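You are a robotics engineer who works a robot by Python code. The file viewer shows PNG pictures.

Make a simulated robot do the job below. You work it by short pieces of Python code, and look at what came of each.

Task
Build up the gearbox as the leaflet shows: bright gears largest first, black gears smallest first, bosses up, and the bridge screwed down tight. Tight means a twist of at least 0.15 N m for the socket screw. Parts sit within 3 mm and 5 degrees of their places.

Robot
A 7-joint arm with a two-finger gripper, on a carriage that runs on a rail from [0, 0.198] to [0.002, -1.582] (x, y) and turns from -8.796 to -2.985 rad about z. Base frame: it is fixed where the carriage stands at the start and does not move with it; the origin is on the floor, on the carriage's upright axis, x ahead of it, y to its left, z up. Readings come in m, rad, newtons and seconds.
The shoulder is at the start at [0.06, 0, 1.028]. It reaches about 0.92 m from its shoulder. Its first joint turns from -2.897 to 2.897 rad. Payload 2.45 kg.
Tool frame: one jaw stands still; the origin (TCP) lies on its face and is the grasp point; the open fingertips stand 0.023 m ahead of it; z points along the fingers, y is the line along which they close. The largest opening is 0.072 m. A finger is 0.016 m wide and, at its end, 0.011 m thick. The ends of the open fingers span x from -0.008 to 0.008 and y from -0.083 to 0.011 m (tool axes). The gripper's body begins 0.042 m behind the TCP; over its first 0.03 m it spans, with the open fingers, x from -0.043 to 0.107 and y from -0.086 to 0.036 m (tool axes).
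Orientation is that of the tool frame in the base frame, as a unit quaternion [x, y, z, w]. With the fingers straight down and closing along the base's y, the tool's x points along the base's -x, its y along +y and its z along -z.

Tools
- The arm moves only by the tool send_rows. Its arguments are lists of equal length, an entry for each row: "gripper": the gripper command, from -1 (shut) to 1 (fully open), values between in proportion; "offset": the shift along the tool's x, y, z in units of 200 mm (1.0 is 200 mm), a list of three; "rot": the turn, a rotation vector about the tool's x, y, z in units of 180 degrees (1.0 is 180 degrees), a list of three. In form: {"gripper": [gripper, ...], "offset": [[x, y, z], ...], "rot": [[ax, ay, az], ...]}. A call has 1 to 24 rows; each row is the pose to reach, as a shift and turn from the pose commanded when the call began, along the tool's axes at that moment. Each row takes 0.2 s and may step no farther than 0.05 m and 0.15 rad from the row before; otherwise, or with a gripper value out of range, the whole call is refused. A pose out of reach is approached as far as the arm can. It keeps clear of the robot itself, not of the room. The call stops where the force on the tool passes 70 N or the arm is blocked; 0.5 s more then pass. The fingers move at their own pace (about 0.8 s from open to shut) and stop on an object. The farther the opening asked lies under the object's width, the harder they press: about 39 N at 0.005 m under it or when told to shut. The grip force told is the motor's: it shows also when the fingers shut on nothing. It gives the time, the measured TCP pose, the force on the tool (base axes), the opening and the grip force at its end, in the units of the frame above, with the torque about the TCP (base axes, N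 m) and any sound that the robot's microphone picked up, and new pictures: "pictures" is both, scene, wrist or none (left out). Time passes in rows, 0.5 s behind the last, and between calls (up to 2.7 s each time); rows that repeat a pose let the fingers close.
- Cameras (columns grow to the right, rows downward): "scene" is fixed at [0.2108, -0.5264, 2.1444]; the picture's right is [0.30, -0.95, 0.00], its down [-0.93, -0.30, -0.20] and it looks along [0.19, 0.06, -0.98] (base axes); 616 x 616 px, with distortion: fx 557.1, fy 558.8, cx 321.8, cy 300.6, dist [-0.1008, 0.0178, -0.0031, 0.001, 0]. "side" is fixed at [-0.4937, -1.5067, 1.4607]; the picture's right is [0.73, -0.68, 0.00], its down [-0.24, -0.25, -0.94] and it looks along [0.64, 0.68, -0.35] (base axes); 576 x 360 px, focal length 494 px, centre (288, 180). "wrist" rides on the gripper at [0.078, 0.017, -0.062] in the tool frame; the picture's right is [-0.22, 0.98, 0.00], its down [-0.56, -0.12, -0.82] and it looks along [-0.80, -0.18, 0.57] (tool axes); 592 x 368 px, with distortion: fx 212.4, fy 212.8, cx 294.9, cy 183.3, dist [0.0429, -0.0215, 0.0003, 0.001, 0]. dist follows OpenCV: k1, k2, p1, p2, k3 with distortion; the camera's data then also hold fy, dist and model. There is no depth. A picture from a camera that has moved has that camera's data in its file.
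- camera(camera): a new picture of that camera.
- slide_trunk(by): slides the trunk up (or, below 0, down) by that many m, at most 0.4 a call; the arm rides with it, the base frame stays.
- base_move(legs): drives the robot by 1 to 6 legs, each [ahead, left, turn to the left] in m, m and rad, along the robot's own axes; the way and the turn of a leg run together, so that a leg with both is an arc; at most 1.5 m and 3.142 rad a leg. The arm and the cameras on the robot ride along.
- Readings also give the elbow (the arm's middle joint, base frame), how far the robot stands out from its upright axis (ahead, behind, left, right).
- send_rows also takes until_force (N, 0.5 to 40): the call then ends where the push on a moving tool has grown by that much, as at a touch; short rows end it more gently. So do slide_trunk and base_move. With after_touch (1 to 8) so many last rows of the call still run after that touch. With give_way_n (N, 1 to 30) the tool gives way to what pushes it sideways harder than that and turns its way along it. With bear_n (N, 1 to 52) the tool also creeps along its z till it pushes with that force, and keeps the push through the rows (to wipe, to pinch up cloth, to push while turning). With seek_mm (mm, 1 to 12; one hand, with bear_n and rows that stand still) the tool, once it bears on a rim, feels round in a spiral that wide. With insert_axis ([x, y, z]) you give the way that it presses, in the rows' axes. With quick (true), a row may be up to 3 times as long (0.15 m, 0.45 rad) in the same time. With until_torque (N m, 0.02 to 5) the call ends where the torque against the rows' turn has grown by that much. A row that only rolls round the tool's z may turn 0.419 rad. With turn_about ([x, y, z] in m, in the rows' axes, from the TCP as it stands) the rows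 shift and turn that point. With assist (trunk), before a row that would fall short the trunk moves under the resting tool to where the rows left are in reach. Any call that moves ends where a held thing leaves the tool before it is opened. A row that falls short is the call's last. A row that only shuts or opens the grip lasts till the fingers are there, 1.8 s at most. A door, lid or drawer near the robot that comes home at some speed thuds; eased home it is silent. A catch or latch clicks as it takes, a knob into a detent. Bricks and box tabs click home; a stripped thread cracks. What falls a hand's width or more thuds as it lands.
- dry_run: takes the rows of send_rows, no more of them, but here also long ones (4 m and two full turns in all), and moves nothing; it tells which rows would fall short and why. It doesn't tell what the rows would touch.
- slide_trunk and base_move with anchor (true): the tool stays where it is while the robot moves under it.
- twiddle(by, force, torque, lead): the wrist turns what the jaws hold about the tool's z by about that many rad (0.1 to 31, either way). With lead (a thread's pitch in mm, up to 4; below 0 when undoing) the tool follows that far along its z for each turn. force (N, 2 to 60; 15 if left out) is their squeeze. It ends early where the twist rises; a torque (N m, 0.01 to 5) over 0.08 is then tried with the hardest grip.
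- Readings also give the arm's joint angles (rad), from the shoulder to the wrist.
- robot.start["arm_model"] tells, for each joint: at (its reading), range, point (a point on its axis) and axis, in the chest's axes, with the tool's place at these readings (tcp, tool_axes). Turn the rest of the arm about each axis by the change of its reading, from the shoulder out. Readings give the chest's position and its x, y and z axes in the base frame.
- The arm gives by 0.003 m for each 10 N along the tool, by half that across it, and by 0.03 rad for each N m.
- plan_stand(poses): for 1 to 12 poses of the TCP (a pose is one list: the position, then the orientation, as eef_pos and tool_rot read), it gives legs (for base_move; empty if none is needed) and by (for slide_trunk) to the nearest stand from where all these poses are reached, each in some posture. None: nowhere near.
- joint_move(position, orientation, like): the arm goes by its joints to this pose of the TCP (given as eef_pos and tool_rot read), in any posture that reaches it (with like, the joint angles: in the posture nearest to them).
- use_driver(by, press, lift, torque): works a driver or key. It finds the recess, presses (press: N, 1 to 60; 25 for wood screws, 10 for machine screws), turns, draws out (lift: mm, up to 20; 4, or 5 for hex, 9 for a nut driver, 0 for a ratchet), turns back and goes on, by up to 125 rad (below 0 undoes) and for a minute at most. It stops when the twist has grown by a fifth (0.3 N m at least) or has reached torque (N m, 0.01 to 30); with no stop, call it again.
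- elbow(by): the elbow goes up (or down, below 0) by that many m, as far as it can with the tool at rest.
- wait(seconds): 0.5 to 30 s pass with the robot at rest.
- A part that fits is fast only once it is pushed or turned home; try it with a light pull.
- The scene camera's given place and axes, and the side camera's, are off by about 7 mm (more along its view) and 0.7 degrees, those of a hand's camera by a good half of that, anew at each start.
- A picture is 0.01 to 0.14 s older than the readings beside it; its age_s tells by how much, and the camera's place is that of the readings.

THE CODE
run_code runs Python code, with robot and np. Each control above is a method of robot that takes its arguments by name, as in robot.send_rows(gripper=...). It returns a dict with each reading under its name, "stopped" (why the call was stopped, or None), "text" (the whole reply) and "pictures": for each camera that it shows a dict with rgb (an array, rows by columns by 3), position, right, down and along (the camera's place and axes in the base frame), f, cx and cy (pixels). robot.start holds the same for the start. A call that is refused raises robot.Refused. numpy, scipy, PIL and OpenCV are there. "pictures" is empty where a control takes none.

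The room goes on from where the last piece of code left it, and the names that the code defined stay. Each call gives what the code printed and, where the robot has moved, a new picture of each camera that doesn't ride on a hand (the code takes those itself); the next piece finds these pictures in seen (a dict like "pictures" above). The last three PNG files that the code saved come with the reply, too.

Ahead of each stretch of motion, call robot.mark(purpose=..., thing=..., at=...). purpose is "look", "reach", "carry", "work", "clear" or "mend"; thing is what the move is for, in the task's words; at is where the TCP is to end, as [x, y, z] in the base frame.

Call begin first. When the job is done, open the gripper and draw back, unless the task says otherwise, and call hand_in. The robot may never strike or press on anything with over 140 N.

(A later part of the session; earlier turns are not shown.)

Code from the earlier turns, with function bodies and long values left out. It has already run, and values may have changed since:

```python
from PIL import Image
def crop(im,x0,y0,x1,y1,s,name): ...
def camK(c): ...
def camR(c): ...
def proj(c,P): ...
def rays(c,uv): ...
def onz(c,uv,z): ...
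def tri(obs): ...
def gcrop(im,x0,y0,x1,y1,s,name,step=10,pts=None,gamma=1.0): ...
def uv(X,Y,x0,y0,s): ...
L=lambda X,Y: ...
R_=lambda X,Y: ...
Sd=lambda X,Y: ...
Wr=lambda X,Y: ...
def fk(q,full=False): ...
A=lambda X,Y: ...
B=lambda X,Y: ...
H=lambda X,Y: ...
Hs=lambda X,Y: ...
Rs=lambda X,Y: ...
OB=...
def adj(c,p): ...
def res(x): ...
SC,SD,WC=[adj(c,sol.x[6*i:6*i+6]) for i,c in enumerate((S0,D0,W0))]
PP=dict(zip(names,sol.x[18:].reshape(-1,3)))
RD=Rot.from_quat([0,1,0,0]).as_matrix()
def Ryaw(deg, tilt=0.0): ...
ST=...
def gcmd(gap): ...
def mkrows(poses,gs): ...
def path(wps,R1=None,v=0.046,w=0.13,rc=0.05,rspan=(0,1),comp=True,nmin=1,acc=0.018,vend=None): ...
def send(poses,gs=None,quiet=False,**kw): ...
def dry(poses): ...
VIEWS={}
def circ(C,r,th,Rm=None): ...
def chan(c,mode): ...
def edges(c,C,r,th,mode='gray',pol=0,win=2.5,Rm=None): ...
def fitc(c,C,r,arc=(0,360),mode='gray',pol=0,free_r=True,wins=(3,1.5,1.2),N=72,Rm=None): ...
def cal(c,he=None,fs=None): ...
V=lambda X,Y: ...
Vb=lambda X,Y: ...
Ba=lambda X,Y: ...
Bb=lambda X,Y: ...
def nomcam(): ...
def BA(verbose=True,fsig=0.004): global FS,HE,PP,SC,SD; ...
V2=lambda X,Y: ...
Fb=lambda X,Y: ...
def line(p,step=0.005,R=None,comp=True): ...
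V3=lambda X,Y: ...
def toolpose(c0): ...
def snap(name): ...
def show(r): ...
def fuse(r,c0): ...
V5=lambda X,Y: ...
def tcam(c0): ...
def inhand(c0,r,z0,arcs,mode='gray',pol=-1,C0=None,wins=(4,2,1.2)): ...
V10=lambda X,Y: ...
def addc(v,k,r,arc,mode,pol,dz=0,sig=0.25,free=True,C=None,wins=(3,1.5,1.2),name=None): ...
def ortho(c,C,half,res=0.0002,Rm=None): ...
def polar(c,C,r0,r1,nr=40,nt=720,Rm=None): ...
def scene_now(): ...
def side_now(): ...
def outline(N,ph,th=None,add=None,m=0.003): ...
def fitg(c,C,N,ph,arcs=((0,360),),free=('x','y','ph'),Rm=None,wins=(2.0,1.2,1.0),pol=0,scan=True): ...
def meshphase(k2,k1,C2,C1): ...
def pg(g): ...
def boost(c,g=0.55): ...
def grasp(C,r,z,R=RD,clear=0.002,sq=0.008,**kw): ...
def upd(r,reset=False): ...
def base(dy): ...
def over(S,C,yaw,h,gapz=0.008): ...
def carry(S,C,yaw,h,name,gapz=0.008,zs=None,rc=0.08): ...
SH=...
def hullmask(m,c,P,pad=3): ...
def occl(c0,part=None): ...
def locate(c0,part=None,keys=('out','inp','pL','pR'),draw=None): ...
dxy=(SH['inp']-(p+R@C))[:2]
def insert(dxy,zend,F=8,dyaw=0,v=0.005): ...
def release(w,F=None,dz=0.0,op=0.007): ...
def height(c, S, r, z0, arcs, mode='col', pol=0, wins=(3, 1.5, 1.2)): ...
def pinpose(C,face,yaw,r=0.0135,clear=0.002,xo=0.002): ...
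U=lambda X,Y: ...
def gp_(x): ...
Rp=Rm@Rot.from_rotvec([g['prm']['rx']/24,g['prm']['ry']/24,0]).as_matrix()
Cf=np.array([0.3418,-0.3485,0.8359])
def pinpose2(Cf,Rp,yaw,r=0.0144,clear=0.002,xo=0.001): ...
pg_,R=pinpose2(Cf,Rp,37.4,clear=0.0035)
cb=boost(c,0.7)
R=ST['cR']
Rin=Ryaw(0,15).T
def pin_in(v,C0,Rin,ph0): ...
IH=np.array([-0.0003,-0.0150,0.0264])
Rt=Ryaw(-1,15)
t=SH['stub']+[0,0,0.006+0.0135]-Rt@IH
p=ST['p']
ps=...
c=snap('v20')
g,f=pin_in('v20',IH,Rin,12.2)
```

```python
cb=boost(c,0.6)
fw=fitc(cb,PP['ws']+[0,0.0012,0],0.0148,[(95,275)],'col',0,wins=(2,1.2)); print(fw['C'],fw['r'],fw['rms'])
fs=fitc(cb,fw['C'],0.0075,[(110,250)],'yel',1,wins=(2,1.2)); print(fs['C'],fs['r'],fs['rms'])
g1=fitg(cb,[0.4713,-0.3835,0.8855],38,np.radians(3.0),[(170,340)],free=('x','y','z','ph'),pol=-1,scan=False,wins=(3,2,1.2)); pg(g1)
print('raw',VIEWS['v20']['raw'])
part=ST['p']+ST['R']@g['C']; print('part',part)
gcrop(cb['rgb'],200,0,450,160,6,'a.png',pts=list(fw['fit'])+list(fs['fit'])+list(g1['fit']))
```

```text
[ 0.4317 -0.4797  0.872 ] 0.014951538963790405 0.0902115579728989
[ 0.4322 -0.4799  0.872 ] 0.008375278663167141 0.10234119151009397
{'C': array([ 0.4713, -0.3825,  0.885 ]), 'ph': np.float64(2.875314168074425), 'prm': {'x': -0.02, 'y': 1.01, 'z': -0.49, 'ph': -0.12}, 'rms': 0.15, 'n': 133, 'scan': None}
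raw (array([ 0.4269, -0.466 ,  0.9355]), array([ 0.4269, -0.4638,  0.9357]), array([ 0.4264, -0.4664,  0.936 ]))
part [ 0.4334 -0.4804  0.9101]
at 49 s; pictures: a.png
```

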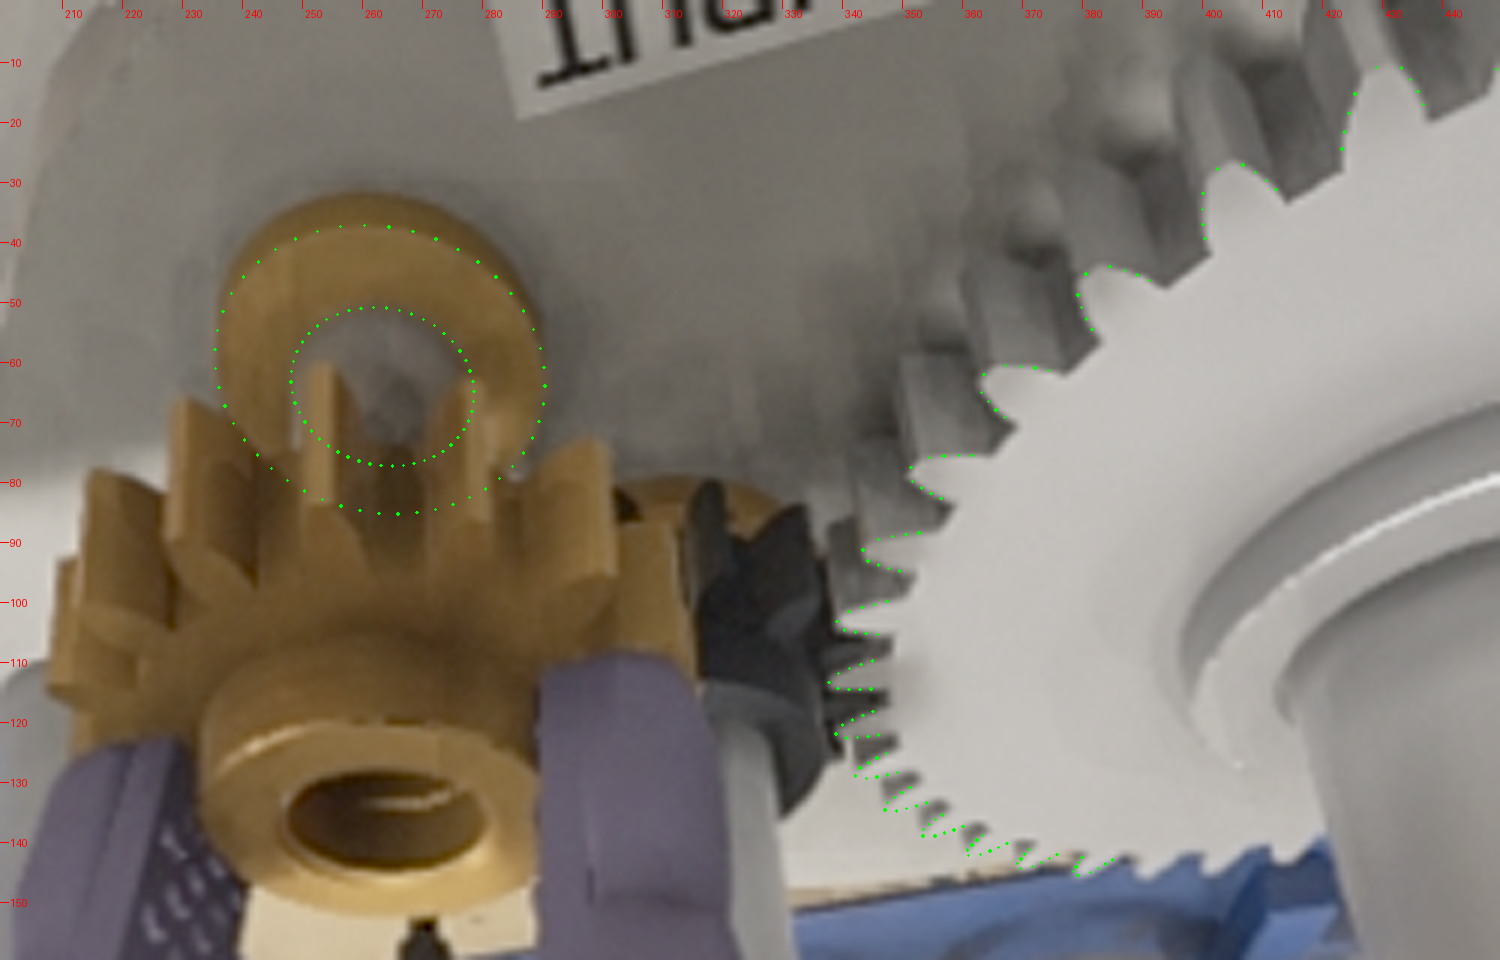

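```python
xy=ST['p'][:2]+[-0.0022,0.0007]; z=ST['p'][2]
ps=path([[*xy,z-0.002],[*xy,z-0.0275]],None,v=0.003,acc=0.0015,rc=0.0015,vend=0.0015); print(len(ps))
r=send(ps,until_force=6)
c=snap('v21'); g,f=pin_in('v21',IH,Rin,12.2); print('face z',(ST['p']+ST['R']@g['C']))
gcrop(boost(c,0.7)['rgb'],150,20,400,200,6,'a.png')
```

```text
12
t 52.2 p [ 0.4244 -0.4656  0.9113] err [0. 0. 0.] rv [ -0.04 -14.96  -0.97] F [0.6, 0.7, 0.4] T [-0.07, -0.02, 0.0] gap 0.0282 gf 38.0 q [0.817, 0.597, 0.002, 1.993, 0.36, 0.475, -1.346]
   > stopped in row 12: the force on the tool changed by as much as was asked; the commanded pose now lies on the row's line, as far along as the tool got
{'C': array([-0.    , -0.0149,  0.0266]), 'ph': np.float64(-10.369417603096881), 'prm': {'x': -0.22, 'y': 0.05, 'z': -0.29, 'ph': -0.03}, 'rms': 0.14, 'n': 50, 'scan': None}
[-0.0003 -0.0148  0.0267] 0.015210102659397427 0.13176105208125585
face z [ 0.4311 -0.4807  0.8855]
at 52 s; pictures: scene, side, b.png, a.png
```

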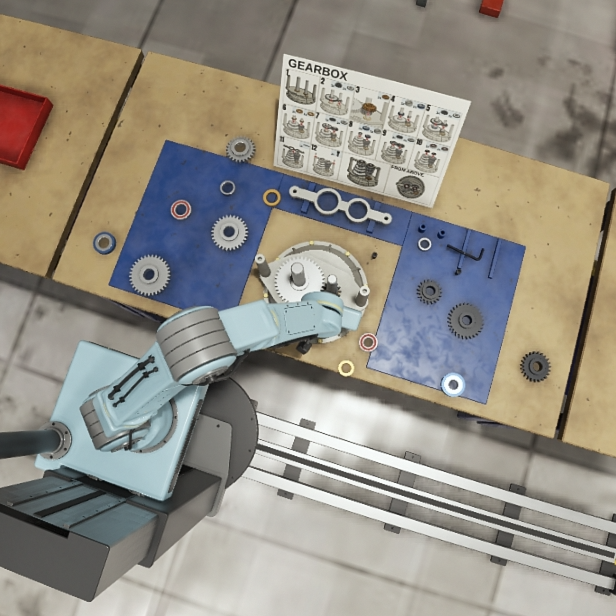

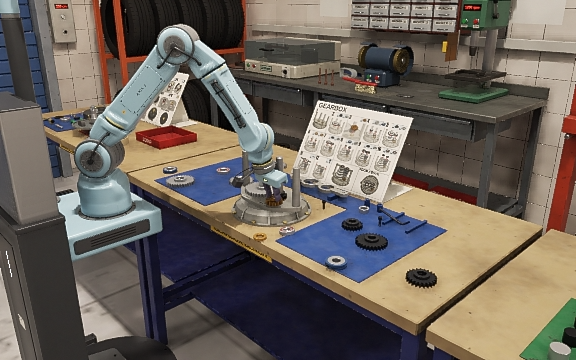

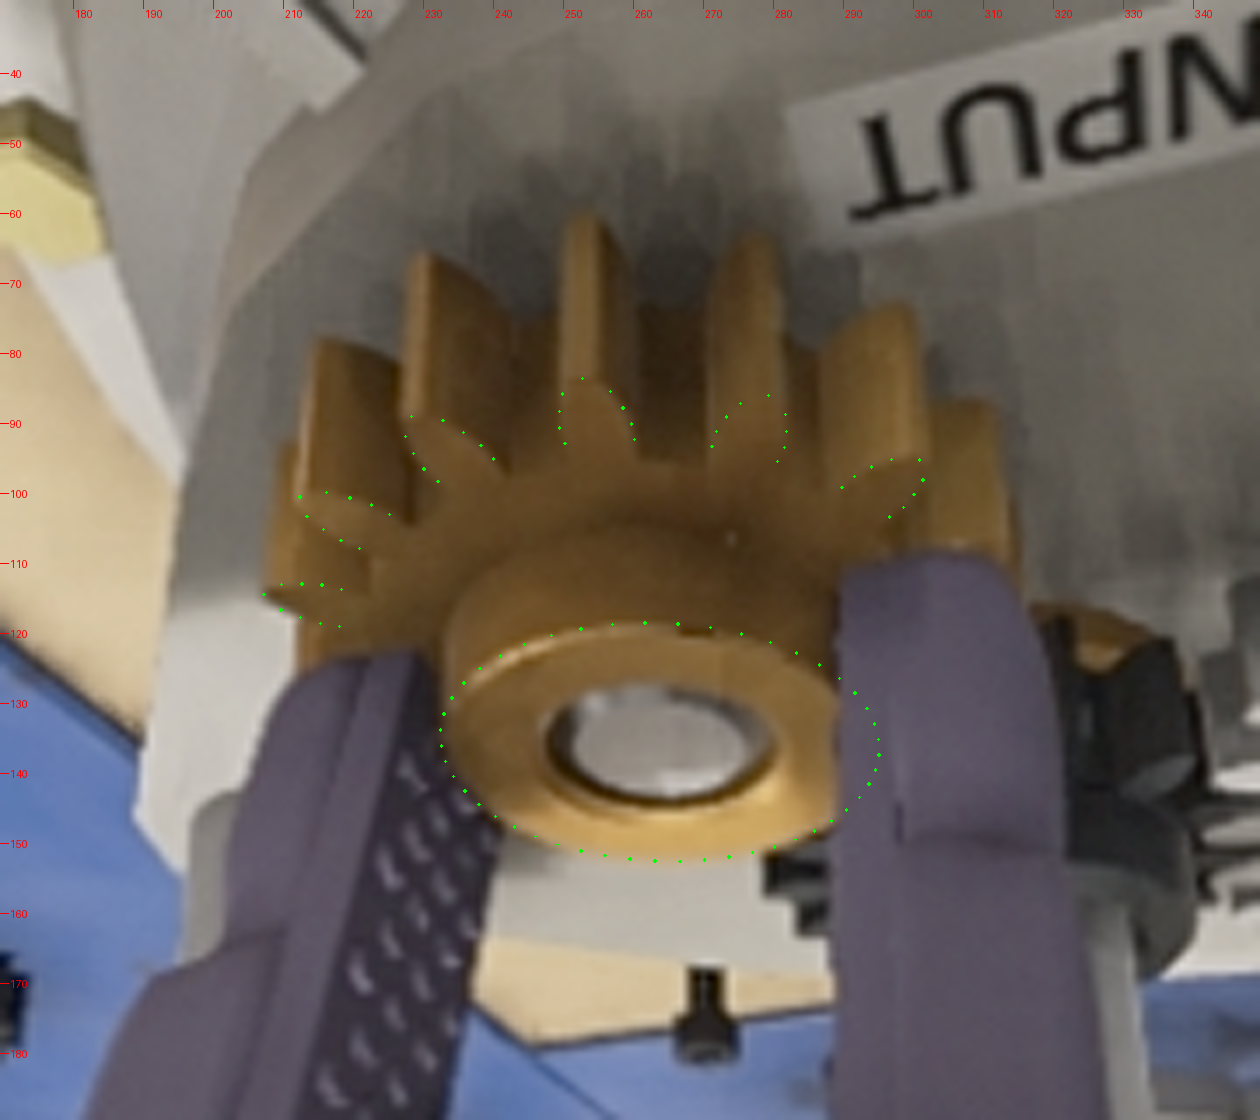

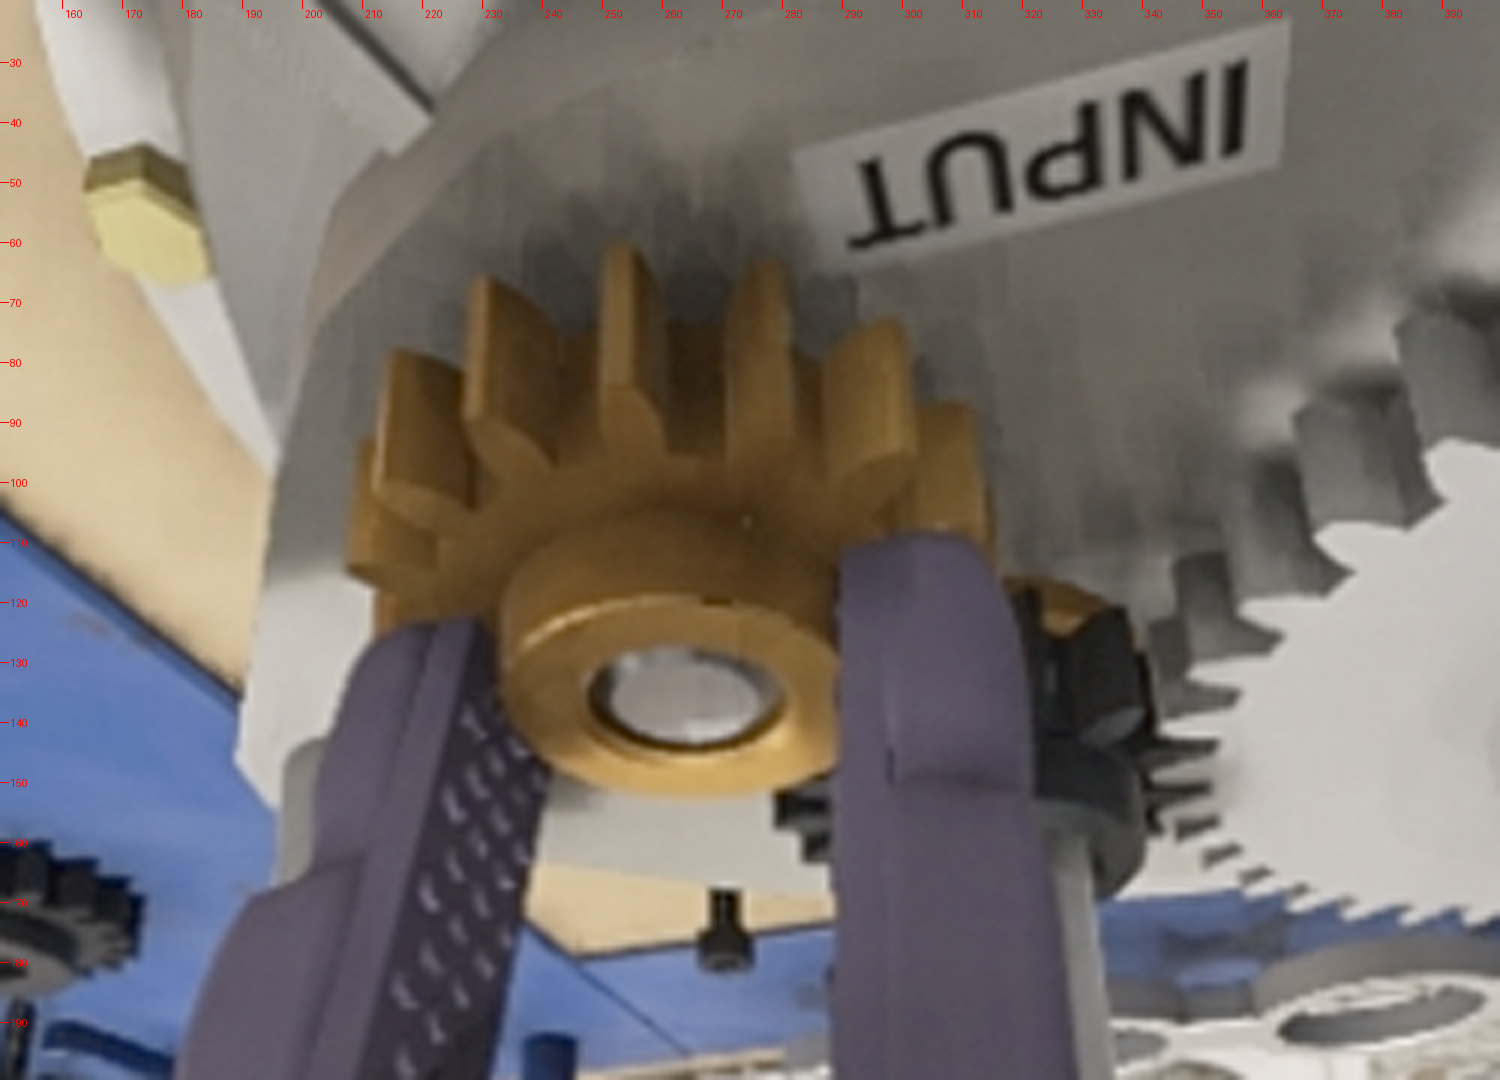

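```python
robot.mark(purpose='clear',thing='brass pinion',at=[0.41,-0.465,0.96])
p=ST['cp']; R=ST['cR']
r=send([(p+R[:,1]*0.001+[0,0,0.0005],R)],[gcmd(0.037)])
print(PP['blueL'])
Cb=PP['blueL'].copy(); hv=np.array([Cb[0],Cb[1]+0.029+0.006,0.892])
robot.mark(purpose='reach',thing='blue ring for the output shaft',at=[hv[0],hv[1]-0.005,0.846])
p=ST['p']
ps=path([p-ST['R'][:,2]*0.06+[-0.005,0,0],[0.385,-0.27,0.985],[hv[0],hv[1],0.96],hv],RD,rc=[0.03,0.08,0.05],rspan=(0.15,0.7)); dry(ps)
gs=[ST['g']]*3+[1.0]*(len(ps)-3)
r=send(ps,gs)
c=snap('v22'); gcrop(c['rgb'],120,0,380,180,6,'b.png',pts=proj(c,[Cb]))
sn=scene_now(); Image.fromarray(ortho(sn,[0.46,-0.43,0.8855],0.12,0.00025)).save('a.png')
```

```text
t 53.0 p [ 0.4251 -0.4639  0.9114] err [ 0.6  0.8 -0.4] rv [ -0.08 -14.96  -0.95] F [0.2, 0.2, 0.2] T [-0.03, 0.02, 0.01] gap 0.0365 gf 0.0 q [0.813, 0.595, 0.002, 1.997, 0.361, 0.471, -1.342]
[0.4289 0.1242 0.8337]
19 rows; every row is in reach
t 57.1 p [0.4278 0.1576 0.8922] err [-0.5 -0.9 -0.2] rv [ 0.   -0.06  0.02] F [-0.2, -0.5, -0.5] T [0.01, -0.03, 0.0] gap 0.0715 gf 0.0 q [-0.686, 0.628, -0.033, 1.983, -0.122, 0.614, 0.473]
at 57 s; pictures: scene, side, b.png, a.png
```

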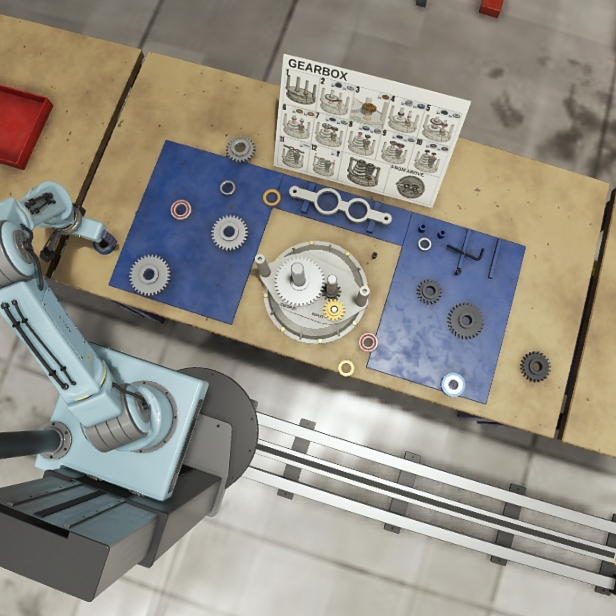

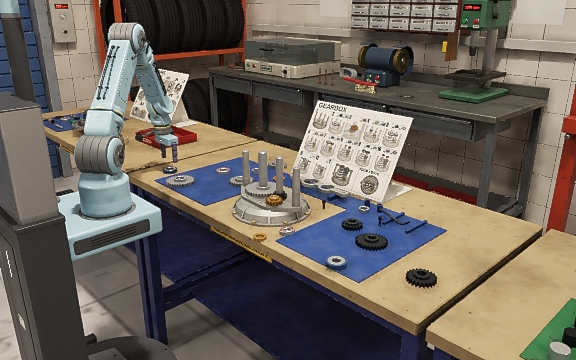

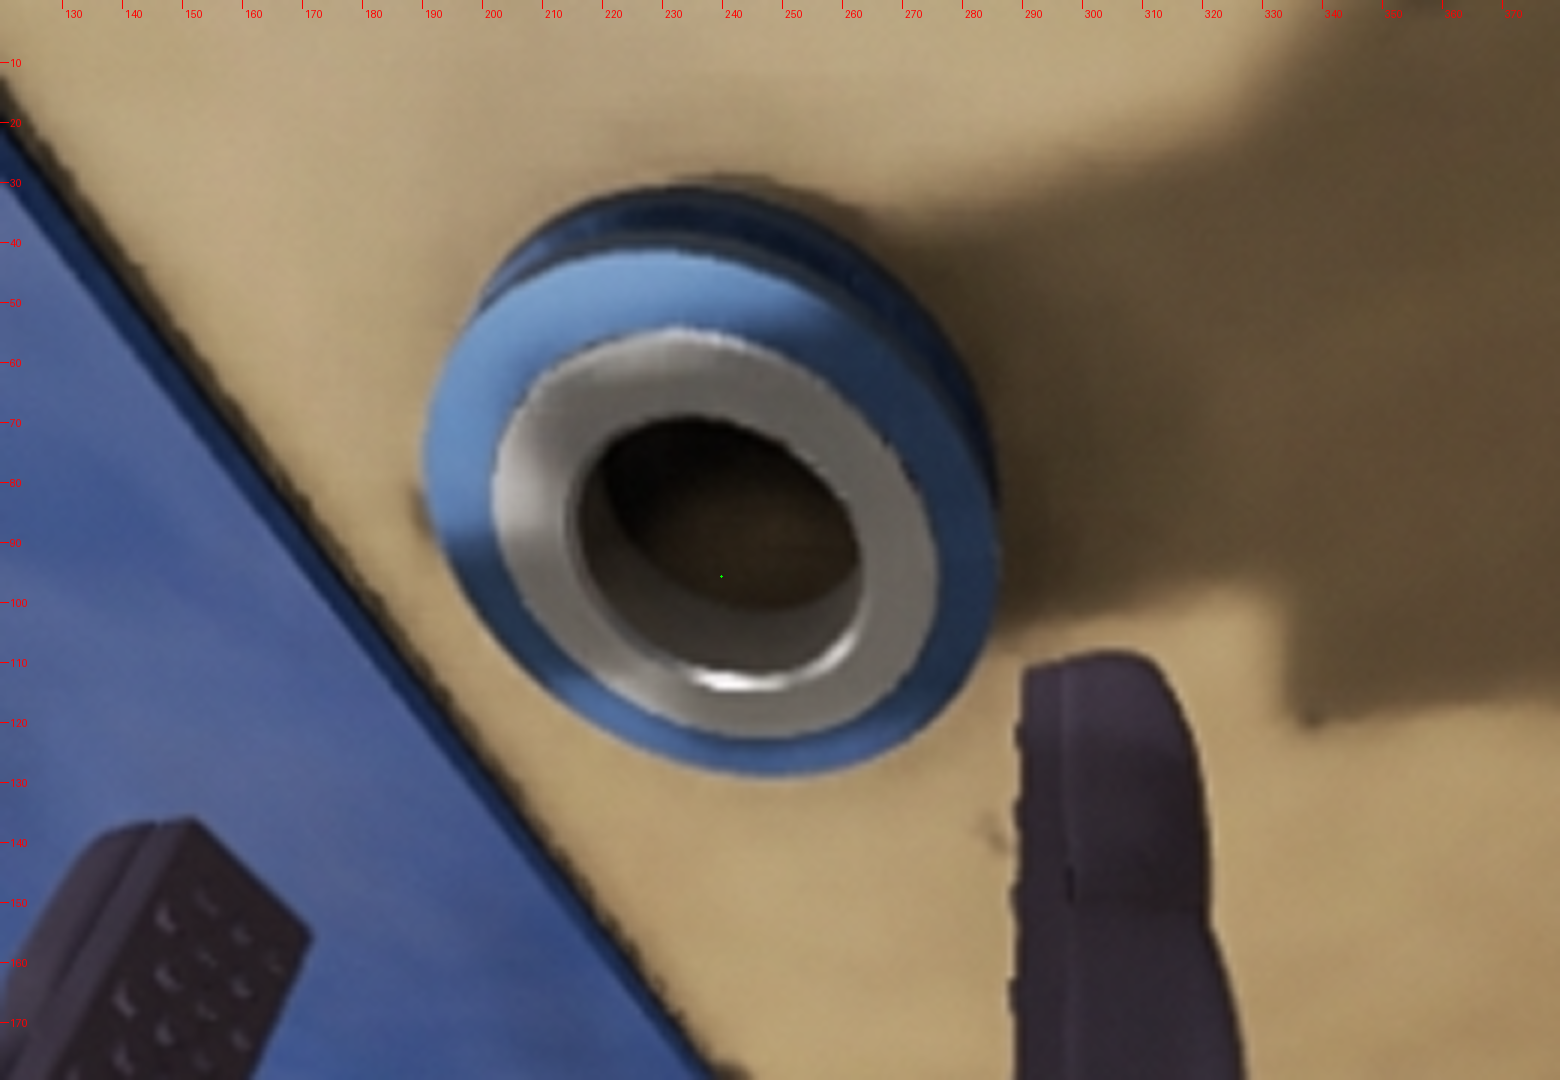

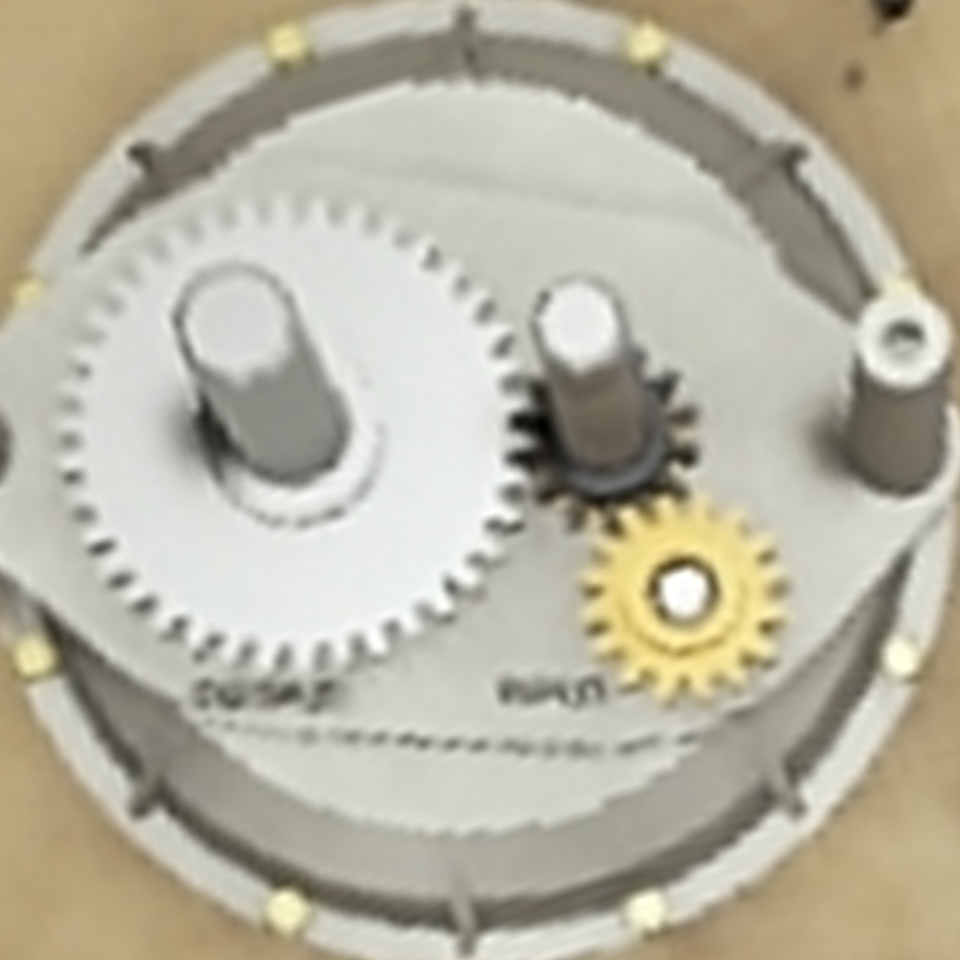

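```python
cb=boost(c,0.7)
f=fitc(cb,onz(c,[uv(716,560,120,0,6)],0.8337)[0],0.0225,[(0,360)],'yel',-1); print(f['C'],f['r'],f['rms'])
f2=fitc(cb,f['C']-[0,0,0.001],0.029,[(-100,100),(150,230)],'col',0); print(f2['C'],f2['r'],f2['rms'])
f3=fitc(cb,f['C'],0.0152,[(90,270)],'gray',1); print(f3['C'],f3['r'],f3['rms'])
print(height(cb,f2['C'],f2['r'],0.821,[(170,240)]))
print(tri([(c,f['uv']),(SC,OB['blueL'][0]),(SD,OB['blueL'][1])]))
gcrop(cb['rgb'],175,15,305,140,8,'b.png',pts=list(f['fit'])+list(f2['fit'])+list(f3['fit']))
```

```text
[0.4277 0.1248 0.8337] 0.02174119714002524 0.16680860970021802
[0.428  0.1245 0.8327] 0.027697372116818695 0.07424029790221041
[0.4272 0.1251 0.8337] 0.013803005174372432 0.1673340041116956
(np.float64(0.8203), 0.07)
(array([0.4288, 0.1244, 0.833 ]), [array([0.3, 1.1]), array([0. , 0.1]), array([-0.1,  0.1])])
at 57 s; pictures: b.png
```

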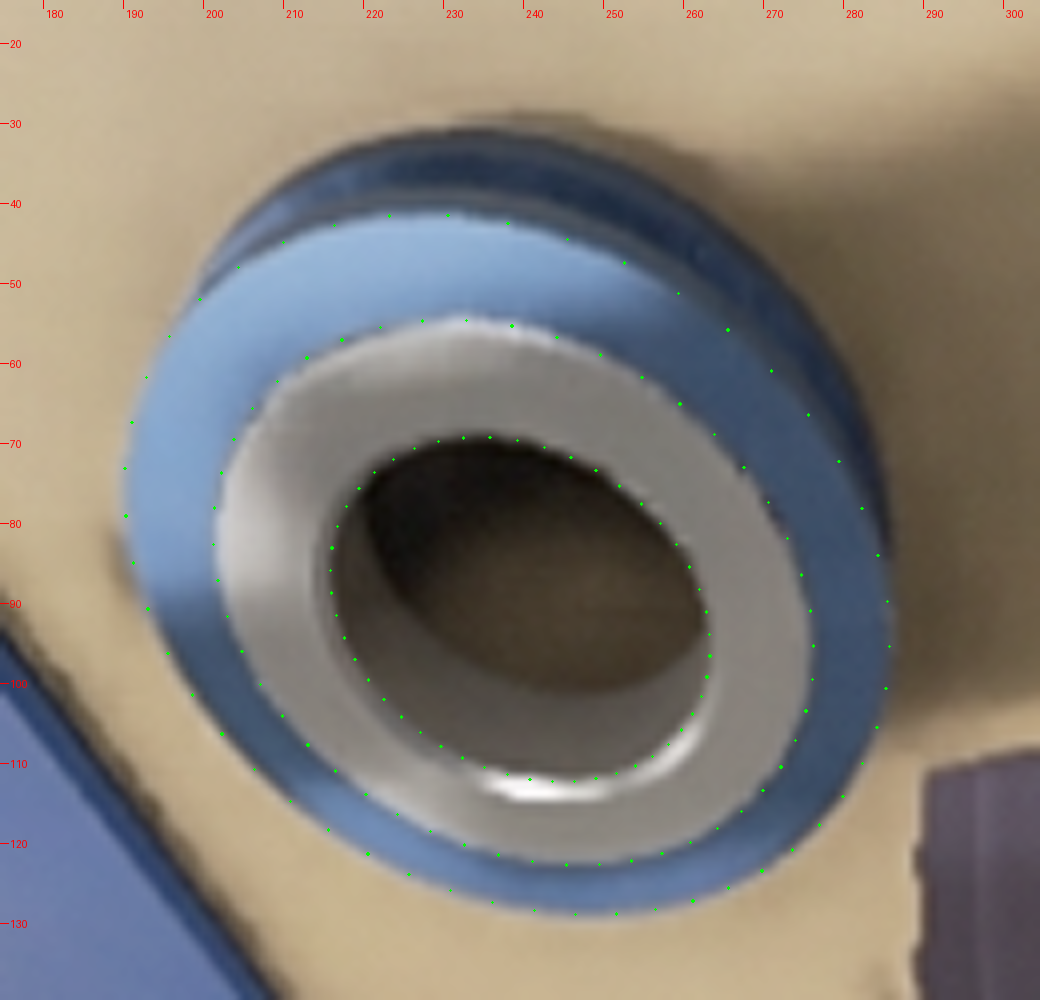

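```python
ST['g']=gcmd(0.064)
r=grasp(f2['C'],0.0279,0.8462)
c=snap('v23')
C,f=inhand(boost(VIEWS['v23'],0.7),0.0278,0.0135,[(130,235),(-45,50)],mode='col',pol=0); print(C,f['rms'])
gcrop(boost(c,0.7)['rgb'],140,50,340,200,6,'a.png',pts=f['fit'])
assert 0.052<r['finger_gap']<0.058 and abs(C[0])<0.003
BIAS=np.array([-0.0007,0.0003,0])
r=carry(SH['out']+BIAS,C,0,0.013,'blue ring for the output shaft')
c=snap('v24')
C,f=inhand(boost(VIEWS['v24'],0.7),0.0278,C[2],[(130,235),(-45,50)],mode='col',pol=0); print(C,f['rms'])
p,R,cc=locate(VIEWS['v24'],[(C,0.029,-0.002,0.014)],draw='b.png')
dxy=(SH['out']+BIAS-(p+R@C))[:2]; print('part off',dxy*1000)
```

```text
t 59.4 p [0.4276 0.1546 0.8456] err [-0.9  1.  -0.7] rv [ 0.01 -0.02  0.04] F [1.0, 0.0, 0.0] T [-0.03, 0.02, -0.02] gap 0.0553 gf 38.7 q [-0.674, 0.723, -0.024, 1.998, -0.084, 0.485, 0.497]
[ 0.     -0.0282  0.013 ] 0.06570297057700047
t 60.9 p [0.4262 0.1414 0.9518] err [0. 0. 0.] rv [ 0.06 -0.12 -0.01] F [0.6, -0.6, -0.5] T [0.02, -0.01, 0.0] gap 0.0475 gf 0.3 q [-0.665, 0.501, -0.038, 1.986, -0.169, 0.757, 0.415]
   > stopped in row 6: the held thing left the tool; the commanded pose is now the measured one
[ 0.0001 -0.0259  0.0109] 0.385093592763066
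numpy/_core/fromnumeric.py:3860: RuntimeWarning: Mean of empty slice.
  return _methods._mean(a, axis=axis, dtype=dtype,
numpy/_core/_methods.py:144: RuntimeWarning: invalid value encountered in scalar divide
  ret = ret.dtype.type(ret / rcount)
locate: shift mm [0. 0. 0.] rot [0. 0. 0.] [] med px nan
Traceback (most recent call last):
  File "code50", line 12, in <module>
    p,R,cc=locate(VIEWS['v24'],[(C,0.029,-0.002,0.014)],draw='b.png')
           ~~~~~~^^^^^^^^^^^^^^^^^^^^^^^^^^^^^^^^^^^^^^^^^^^^^^^^^^^^
  File "code35", line 36, in locate
    if draw: gcrop(c['rgb'],0,0,592,240,2.6,draw,step=20,pts=np.vstack([proj(cc,P) for k,P,e,n in E]))
                                                             ~~~~~~~~~^^^^^^^^^^^^^^^^^^^^^^^^^^^^^^^
ValueError: need at least one array to concatenate
at 61 s; pictures: scene, side, a.png
```

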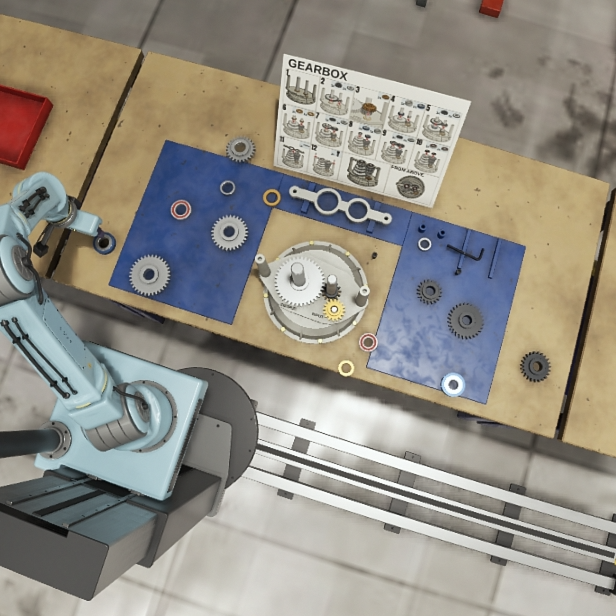

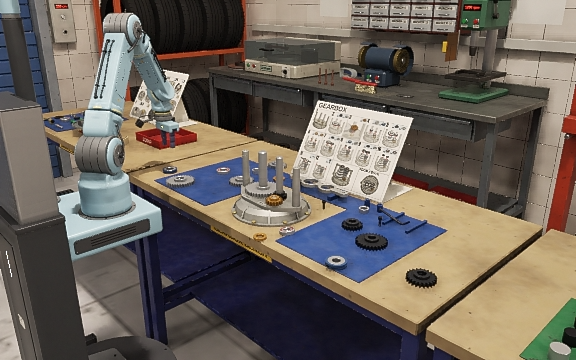

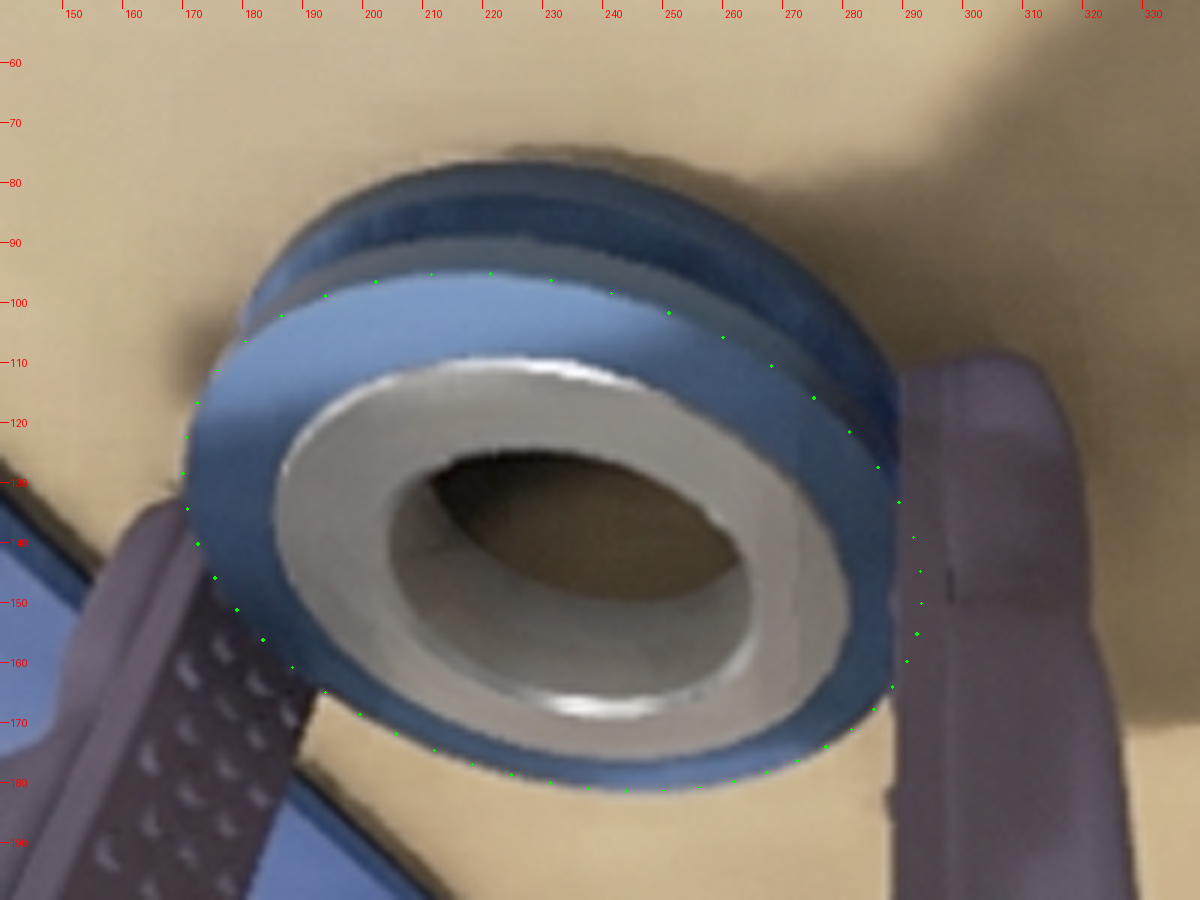

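```python
print(ST['last']['text'])
c=cal(VIEWS['v24']); cb=boost(c,0.7)
f=fitc(cb,[0.428,0.1245,0.8337],0.0217,[(0,360)],'yel',-1,wins=(6,3,1.5)); print(f['C'],f['r'],f['rms'])
gcrop(cb['rgb'],150,0,400,180,6,'b.png',pts=f['fit'])
sn=scene_now(); Image.fromarray(np.hstack([ortho(SC,[0.428,0.1245,0.8337],0.06,0.0002),ortho(sn,[0.428,0.1245,0.8337],0.06,0.0002)])).save('a.png')
```

```text
time_s: 60.9
eef_pos: [0.426, 0.1418, 0.952]
tool_rot: [0.001, 1.0, 0.001, 0.004]
contact_force: [0.6, -0.6, -0.5]
torque: [0.02, -0.01, 0.0]
finger_gap: 0.0475
grip_force: 0.3
joint angles: [-0.665, 0.501, -0.038, 1.986, -0.169, 0.757, 0.415]
elbow: [0.242, 0.0096, 1.3661]
joints allow a turn about the tool's z of: [4.712, -4.189]
trunk travel left (down, up): [-0.511, 0.079]
robot x, y, heading: [-0.0027, -0.1265, 0.002]
stands out: [0.486, 0.228, 0.537, 1.663]
chest position: [-0.0005, -0.1305, 1.0279]
chest axes: [[1.0, 0.0014, 0.0012], [-0.0014, 1.0, 0.0012], [-0.0012, -0.0012, 1.0]]
stopped in row 6: the held thing left the tool; the commanded pose is now the measured one
[0.4272 0.1217 0.8337] 0.022201744942972442 0.11714104756580493
at 61 s; pictures: b.png, a.png
```

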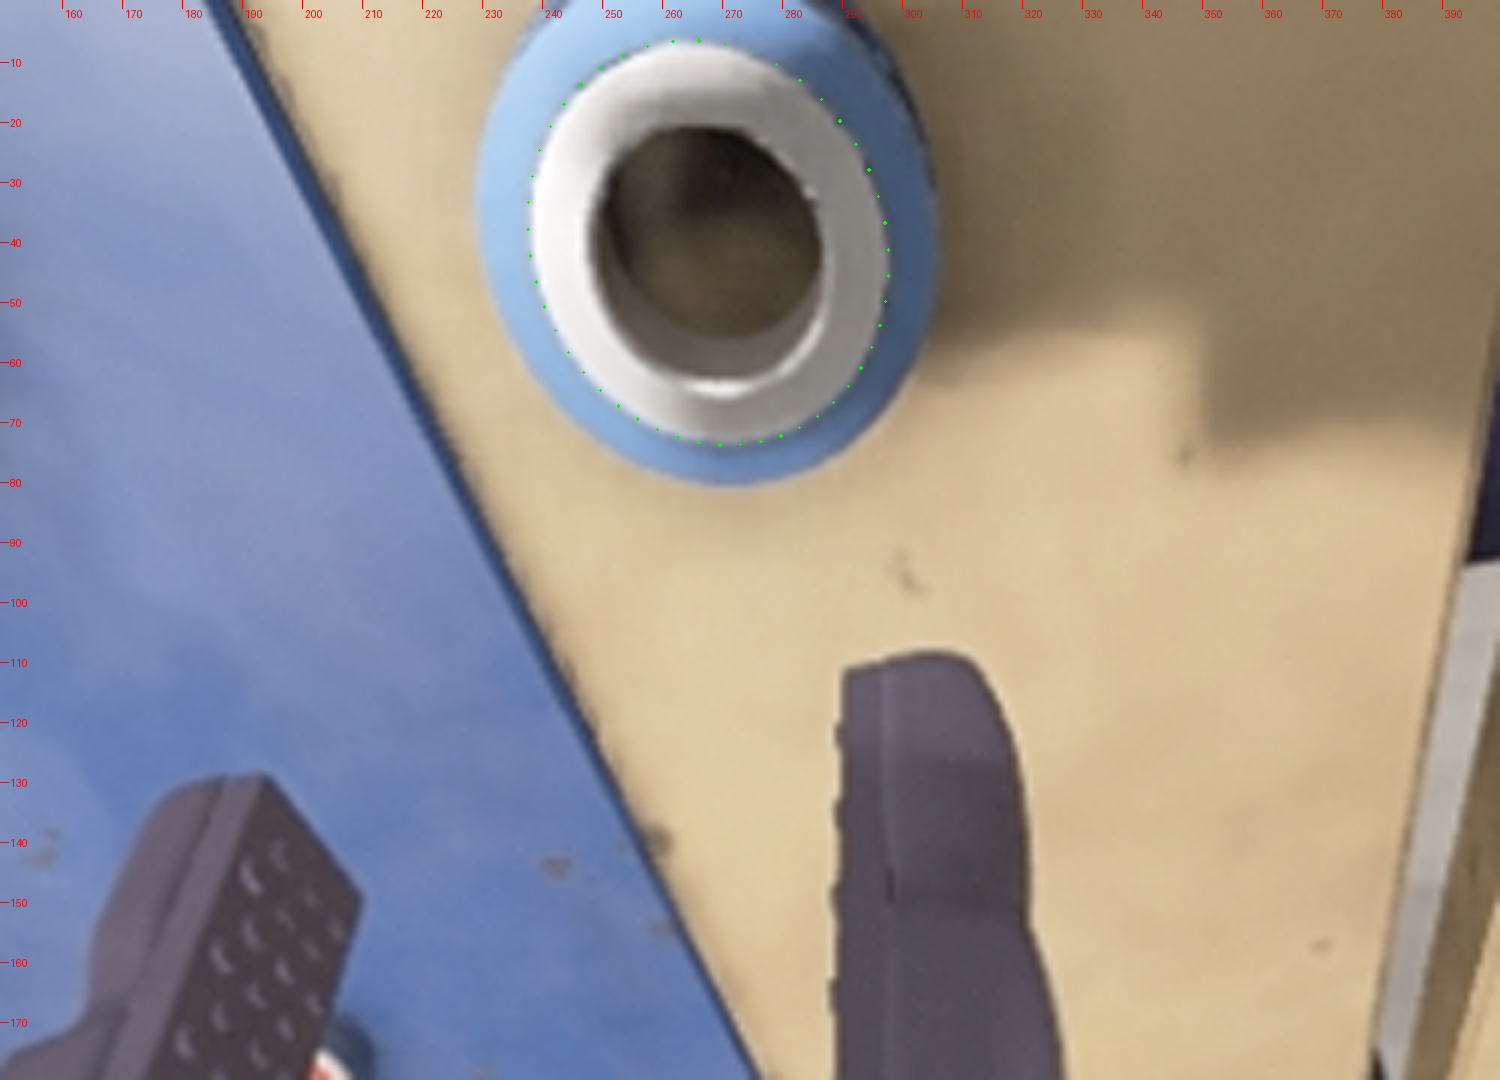

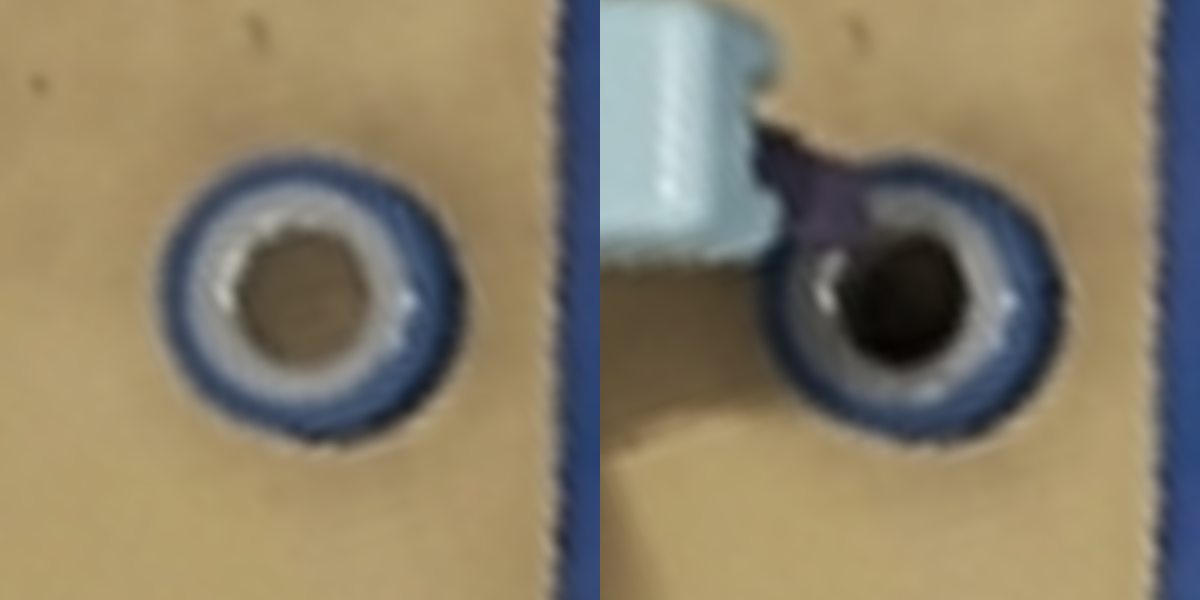

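```python
r=robot.wait(seconds=0.5); upd(r,'all'); show(r); print(r['chest position'],r['chest axes'])
c=snap('v25'); cb=boost(c,0.7)
f=fitc(cb,[0.428,0.1245,0.8337],0.0217,[(0,360)],'yel',-1,wins=(6,3,1.5)); print(f['C'],f['r'],f['rms'])
assert np.linalg.norm(f['C'][:2]-[0.428,0.1245])<0.004
Cb=(f['C']+[0.428,0.1247,0.8337])/2
robot.mark(purpose='mend',thing='blue ring for the output shaft',at=[float(Cb[0]),float(Cb[1])+0.028,0.846])
ST['g']=gcmd(0.064)
r=grasp(Cb,0.0279,0.8458,sq=1,clear=0.003)
c=snap('v26')
C,f=inhand(boost(VIEWS['v26'],0.7),0.0278,0.0135,[(130,235),(-45,50)],mode='col',pol=0); print(C,f['rms'])
p=ST['cp']; R=ST['cR']
r=send([(p+[0,0,d],R) for d in (0.001,0.002,0.003,0.004,0.005)],until_force=15)
c=snap('v27')
C,f=inhand(boost(VIEWS['v27'],0.7),0.0278,0.0135,[(130,235),(-45,50)],mode='col',pol=0,wins=(6,2,1.2)); print(C,f['rms'])
gcrop(boost(c,0.7)['rgb'],140,50,340,200,6,'a.png',pts=f['fit'])
```

```text
t 61.4 p [0.427  0.1429 0.95  ] err [0. 0. 0.] rv [ 0.04 -0.15 -0.02] F [0.34, 0.1, 0.05] T [-0.05, -0.01, 0.03] gap 0.0475 gf 0.1 q [-0.665, 0.503, -0.037, 1.986, -0.168, 0.756, 0.415]
[0.0006, -0.1285, 1.0275] [[1.0, 0.0014, 0.0], [-0.0014, 1.0, 0.0], [0.0, 0.0, 1.0]]
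[0.4275 0.1253 0.8337] 0.021867042287857855 0.1088575048973694
t 64.6 p [0.4278 0.153  0.8463] err [ 0.1 -0.2  0.5] rv [ 0.06 -0.06 -0.03] F [0.0, -0.7, 0.4] T [0.02, -0.02, 0.0] gap 0.0511 gf 38.5 q [-0.672, 0.719, -0.024, 2.004, -0.082, 0.482, 0.497]
[-0.0004 -0.0261  0.0139] 0.06304470489499672
t 65.9 p [0.4279 0.1541 0.8502] err [ 0.1  0.9 -0.6] rv [ 0.12 -0.12 -0.01] F [0.1, 0.3, -1.4] T [0.04, 0.02, 0.02] gap 0.0511 gf 38.5 q [-0.672, 0.71, -0.024, 2.005, -0.084, 0.489, 0.494]
[-0.0004 -0.0261  0.0139] 0.07711434675061199
at 66 s; pictures: scene, side, a.png
```

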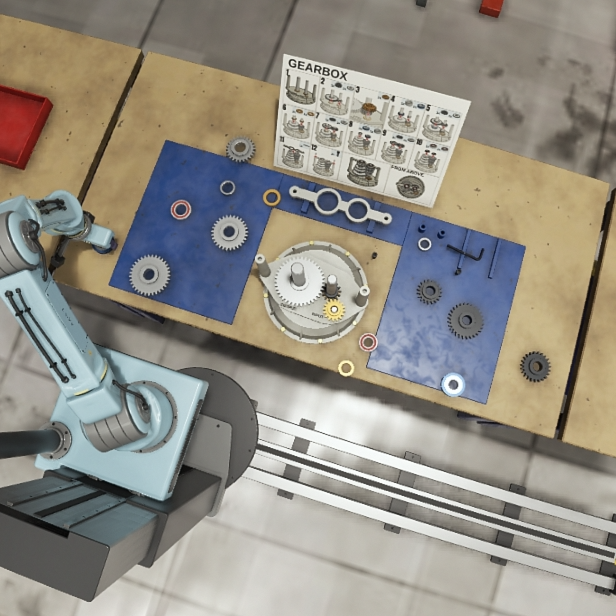

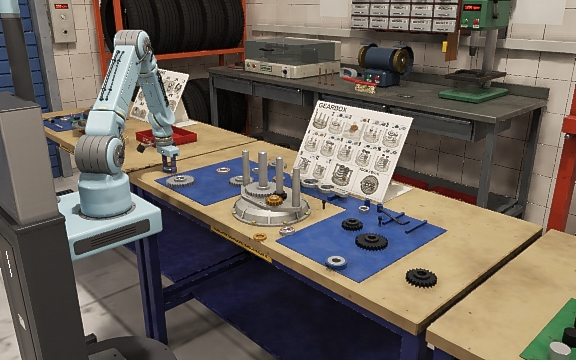

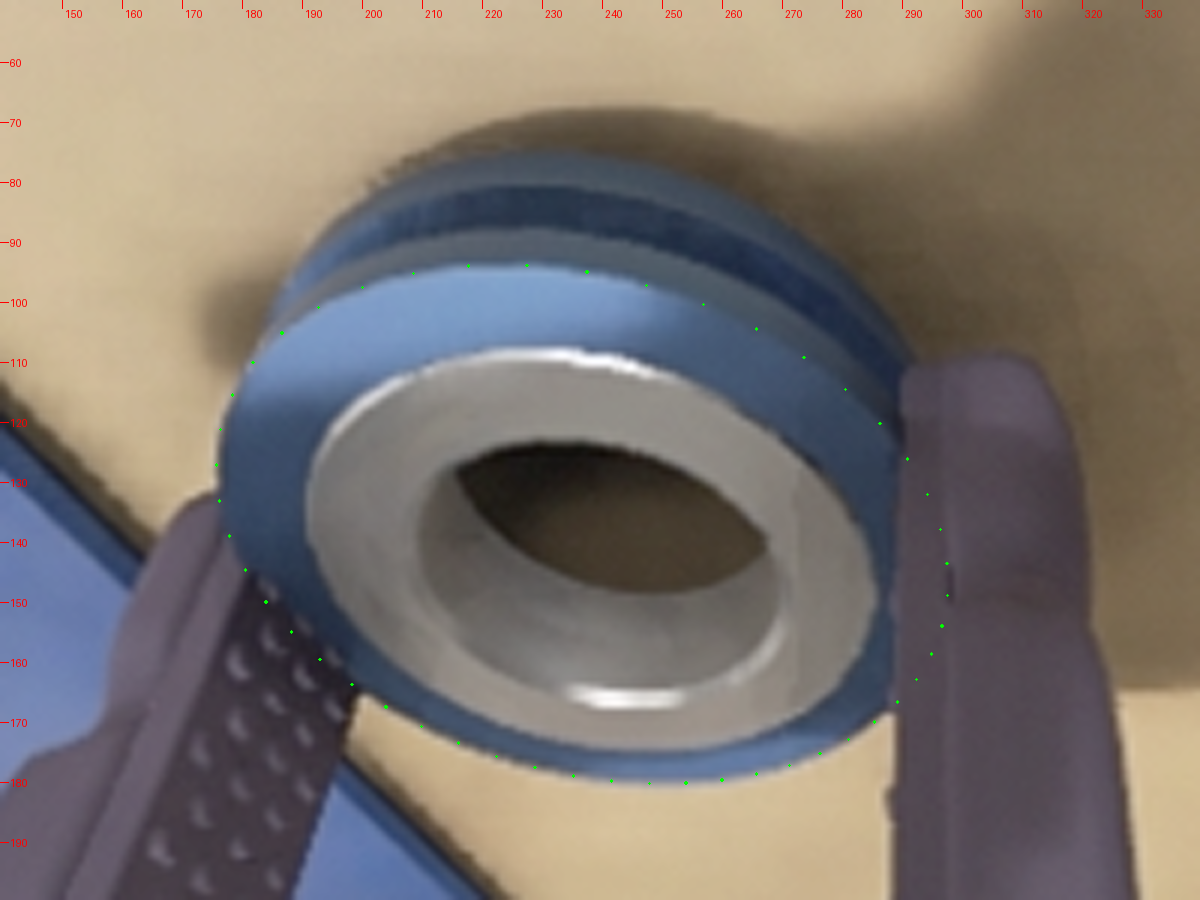

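```python
BIAS=np.array([-0.0007,0.0003,0])
r=carry(SH['out']+BIAS,C,0,0.013,'blue ring for the output shaft')
assert not r['stopped']
c=snap('v28')
C,f=inhand(boost(VIEWS['v28'],0.7),0.0278,C[2],[(130,235),(-45,50)],mode='col',pol=0,C0=C); print(C,f['rms'])
p,R,cc=locate(VIEWS['v28'],[(C,0.029,-0.002,0.014)],draw='b.png')
dxy=(SH['out']+BIAS-(p+R@C))[:2]; print('part off',dxy*1000)
```

```text
t 70.0 p [ 0.4723 -0.3593  1.0403] err [ 2.  -1.2 -1.6] rv [ 0.1  -0.07 -0.02] F [-0.1, 0.0, -2.3] T [0.07, 0.01, 0.0] gap 0.0511 gf 38.1 q [0.298, 0.405, -0.283, 1.829, -0.148, 1.086, -0.937]
[-0.0005 -0.0262  0.014 ] 0.07161844960677566
locate: shift mm [-0.11 -0.46  1.38] rot [0.08 0.01 0.01] [('inp', 81), ('inp', 42), ('pL', 71), ('pR', 90)] med px 0.15
part off [-1.8512  2.5125]
at 70 s; pictures: scene, side, b.png
```

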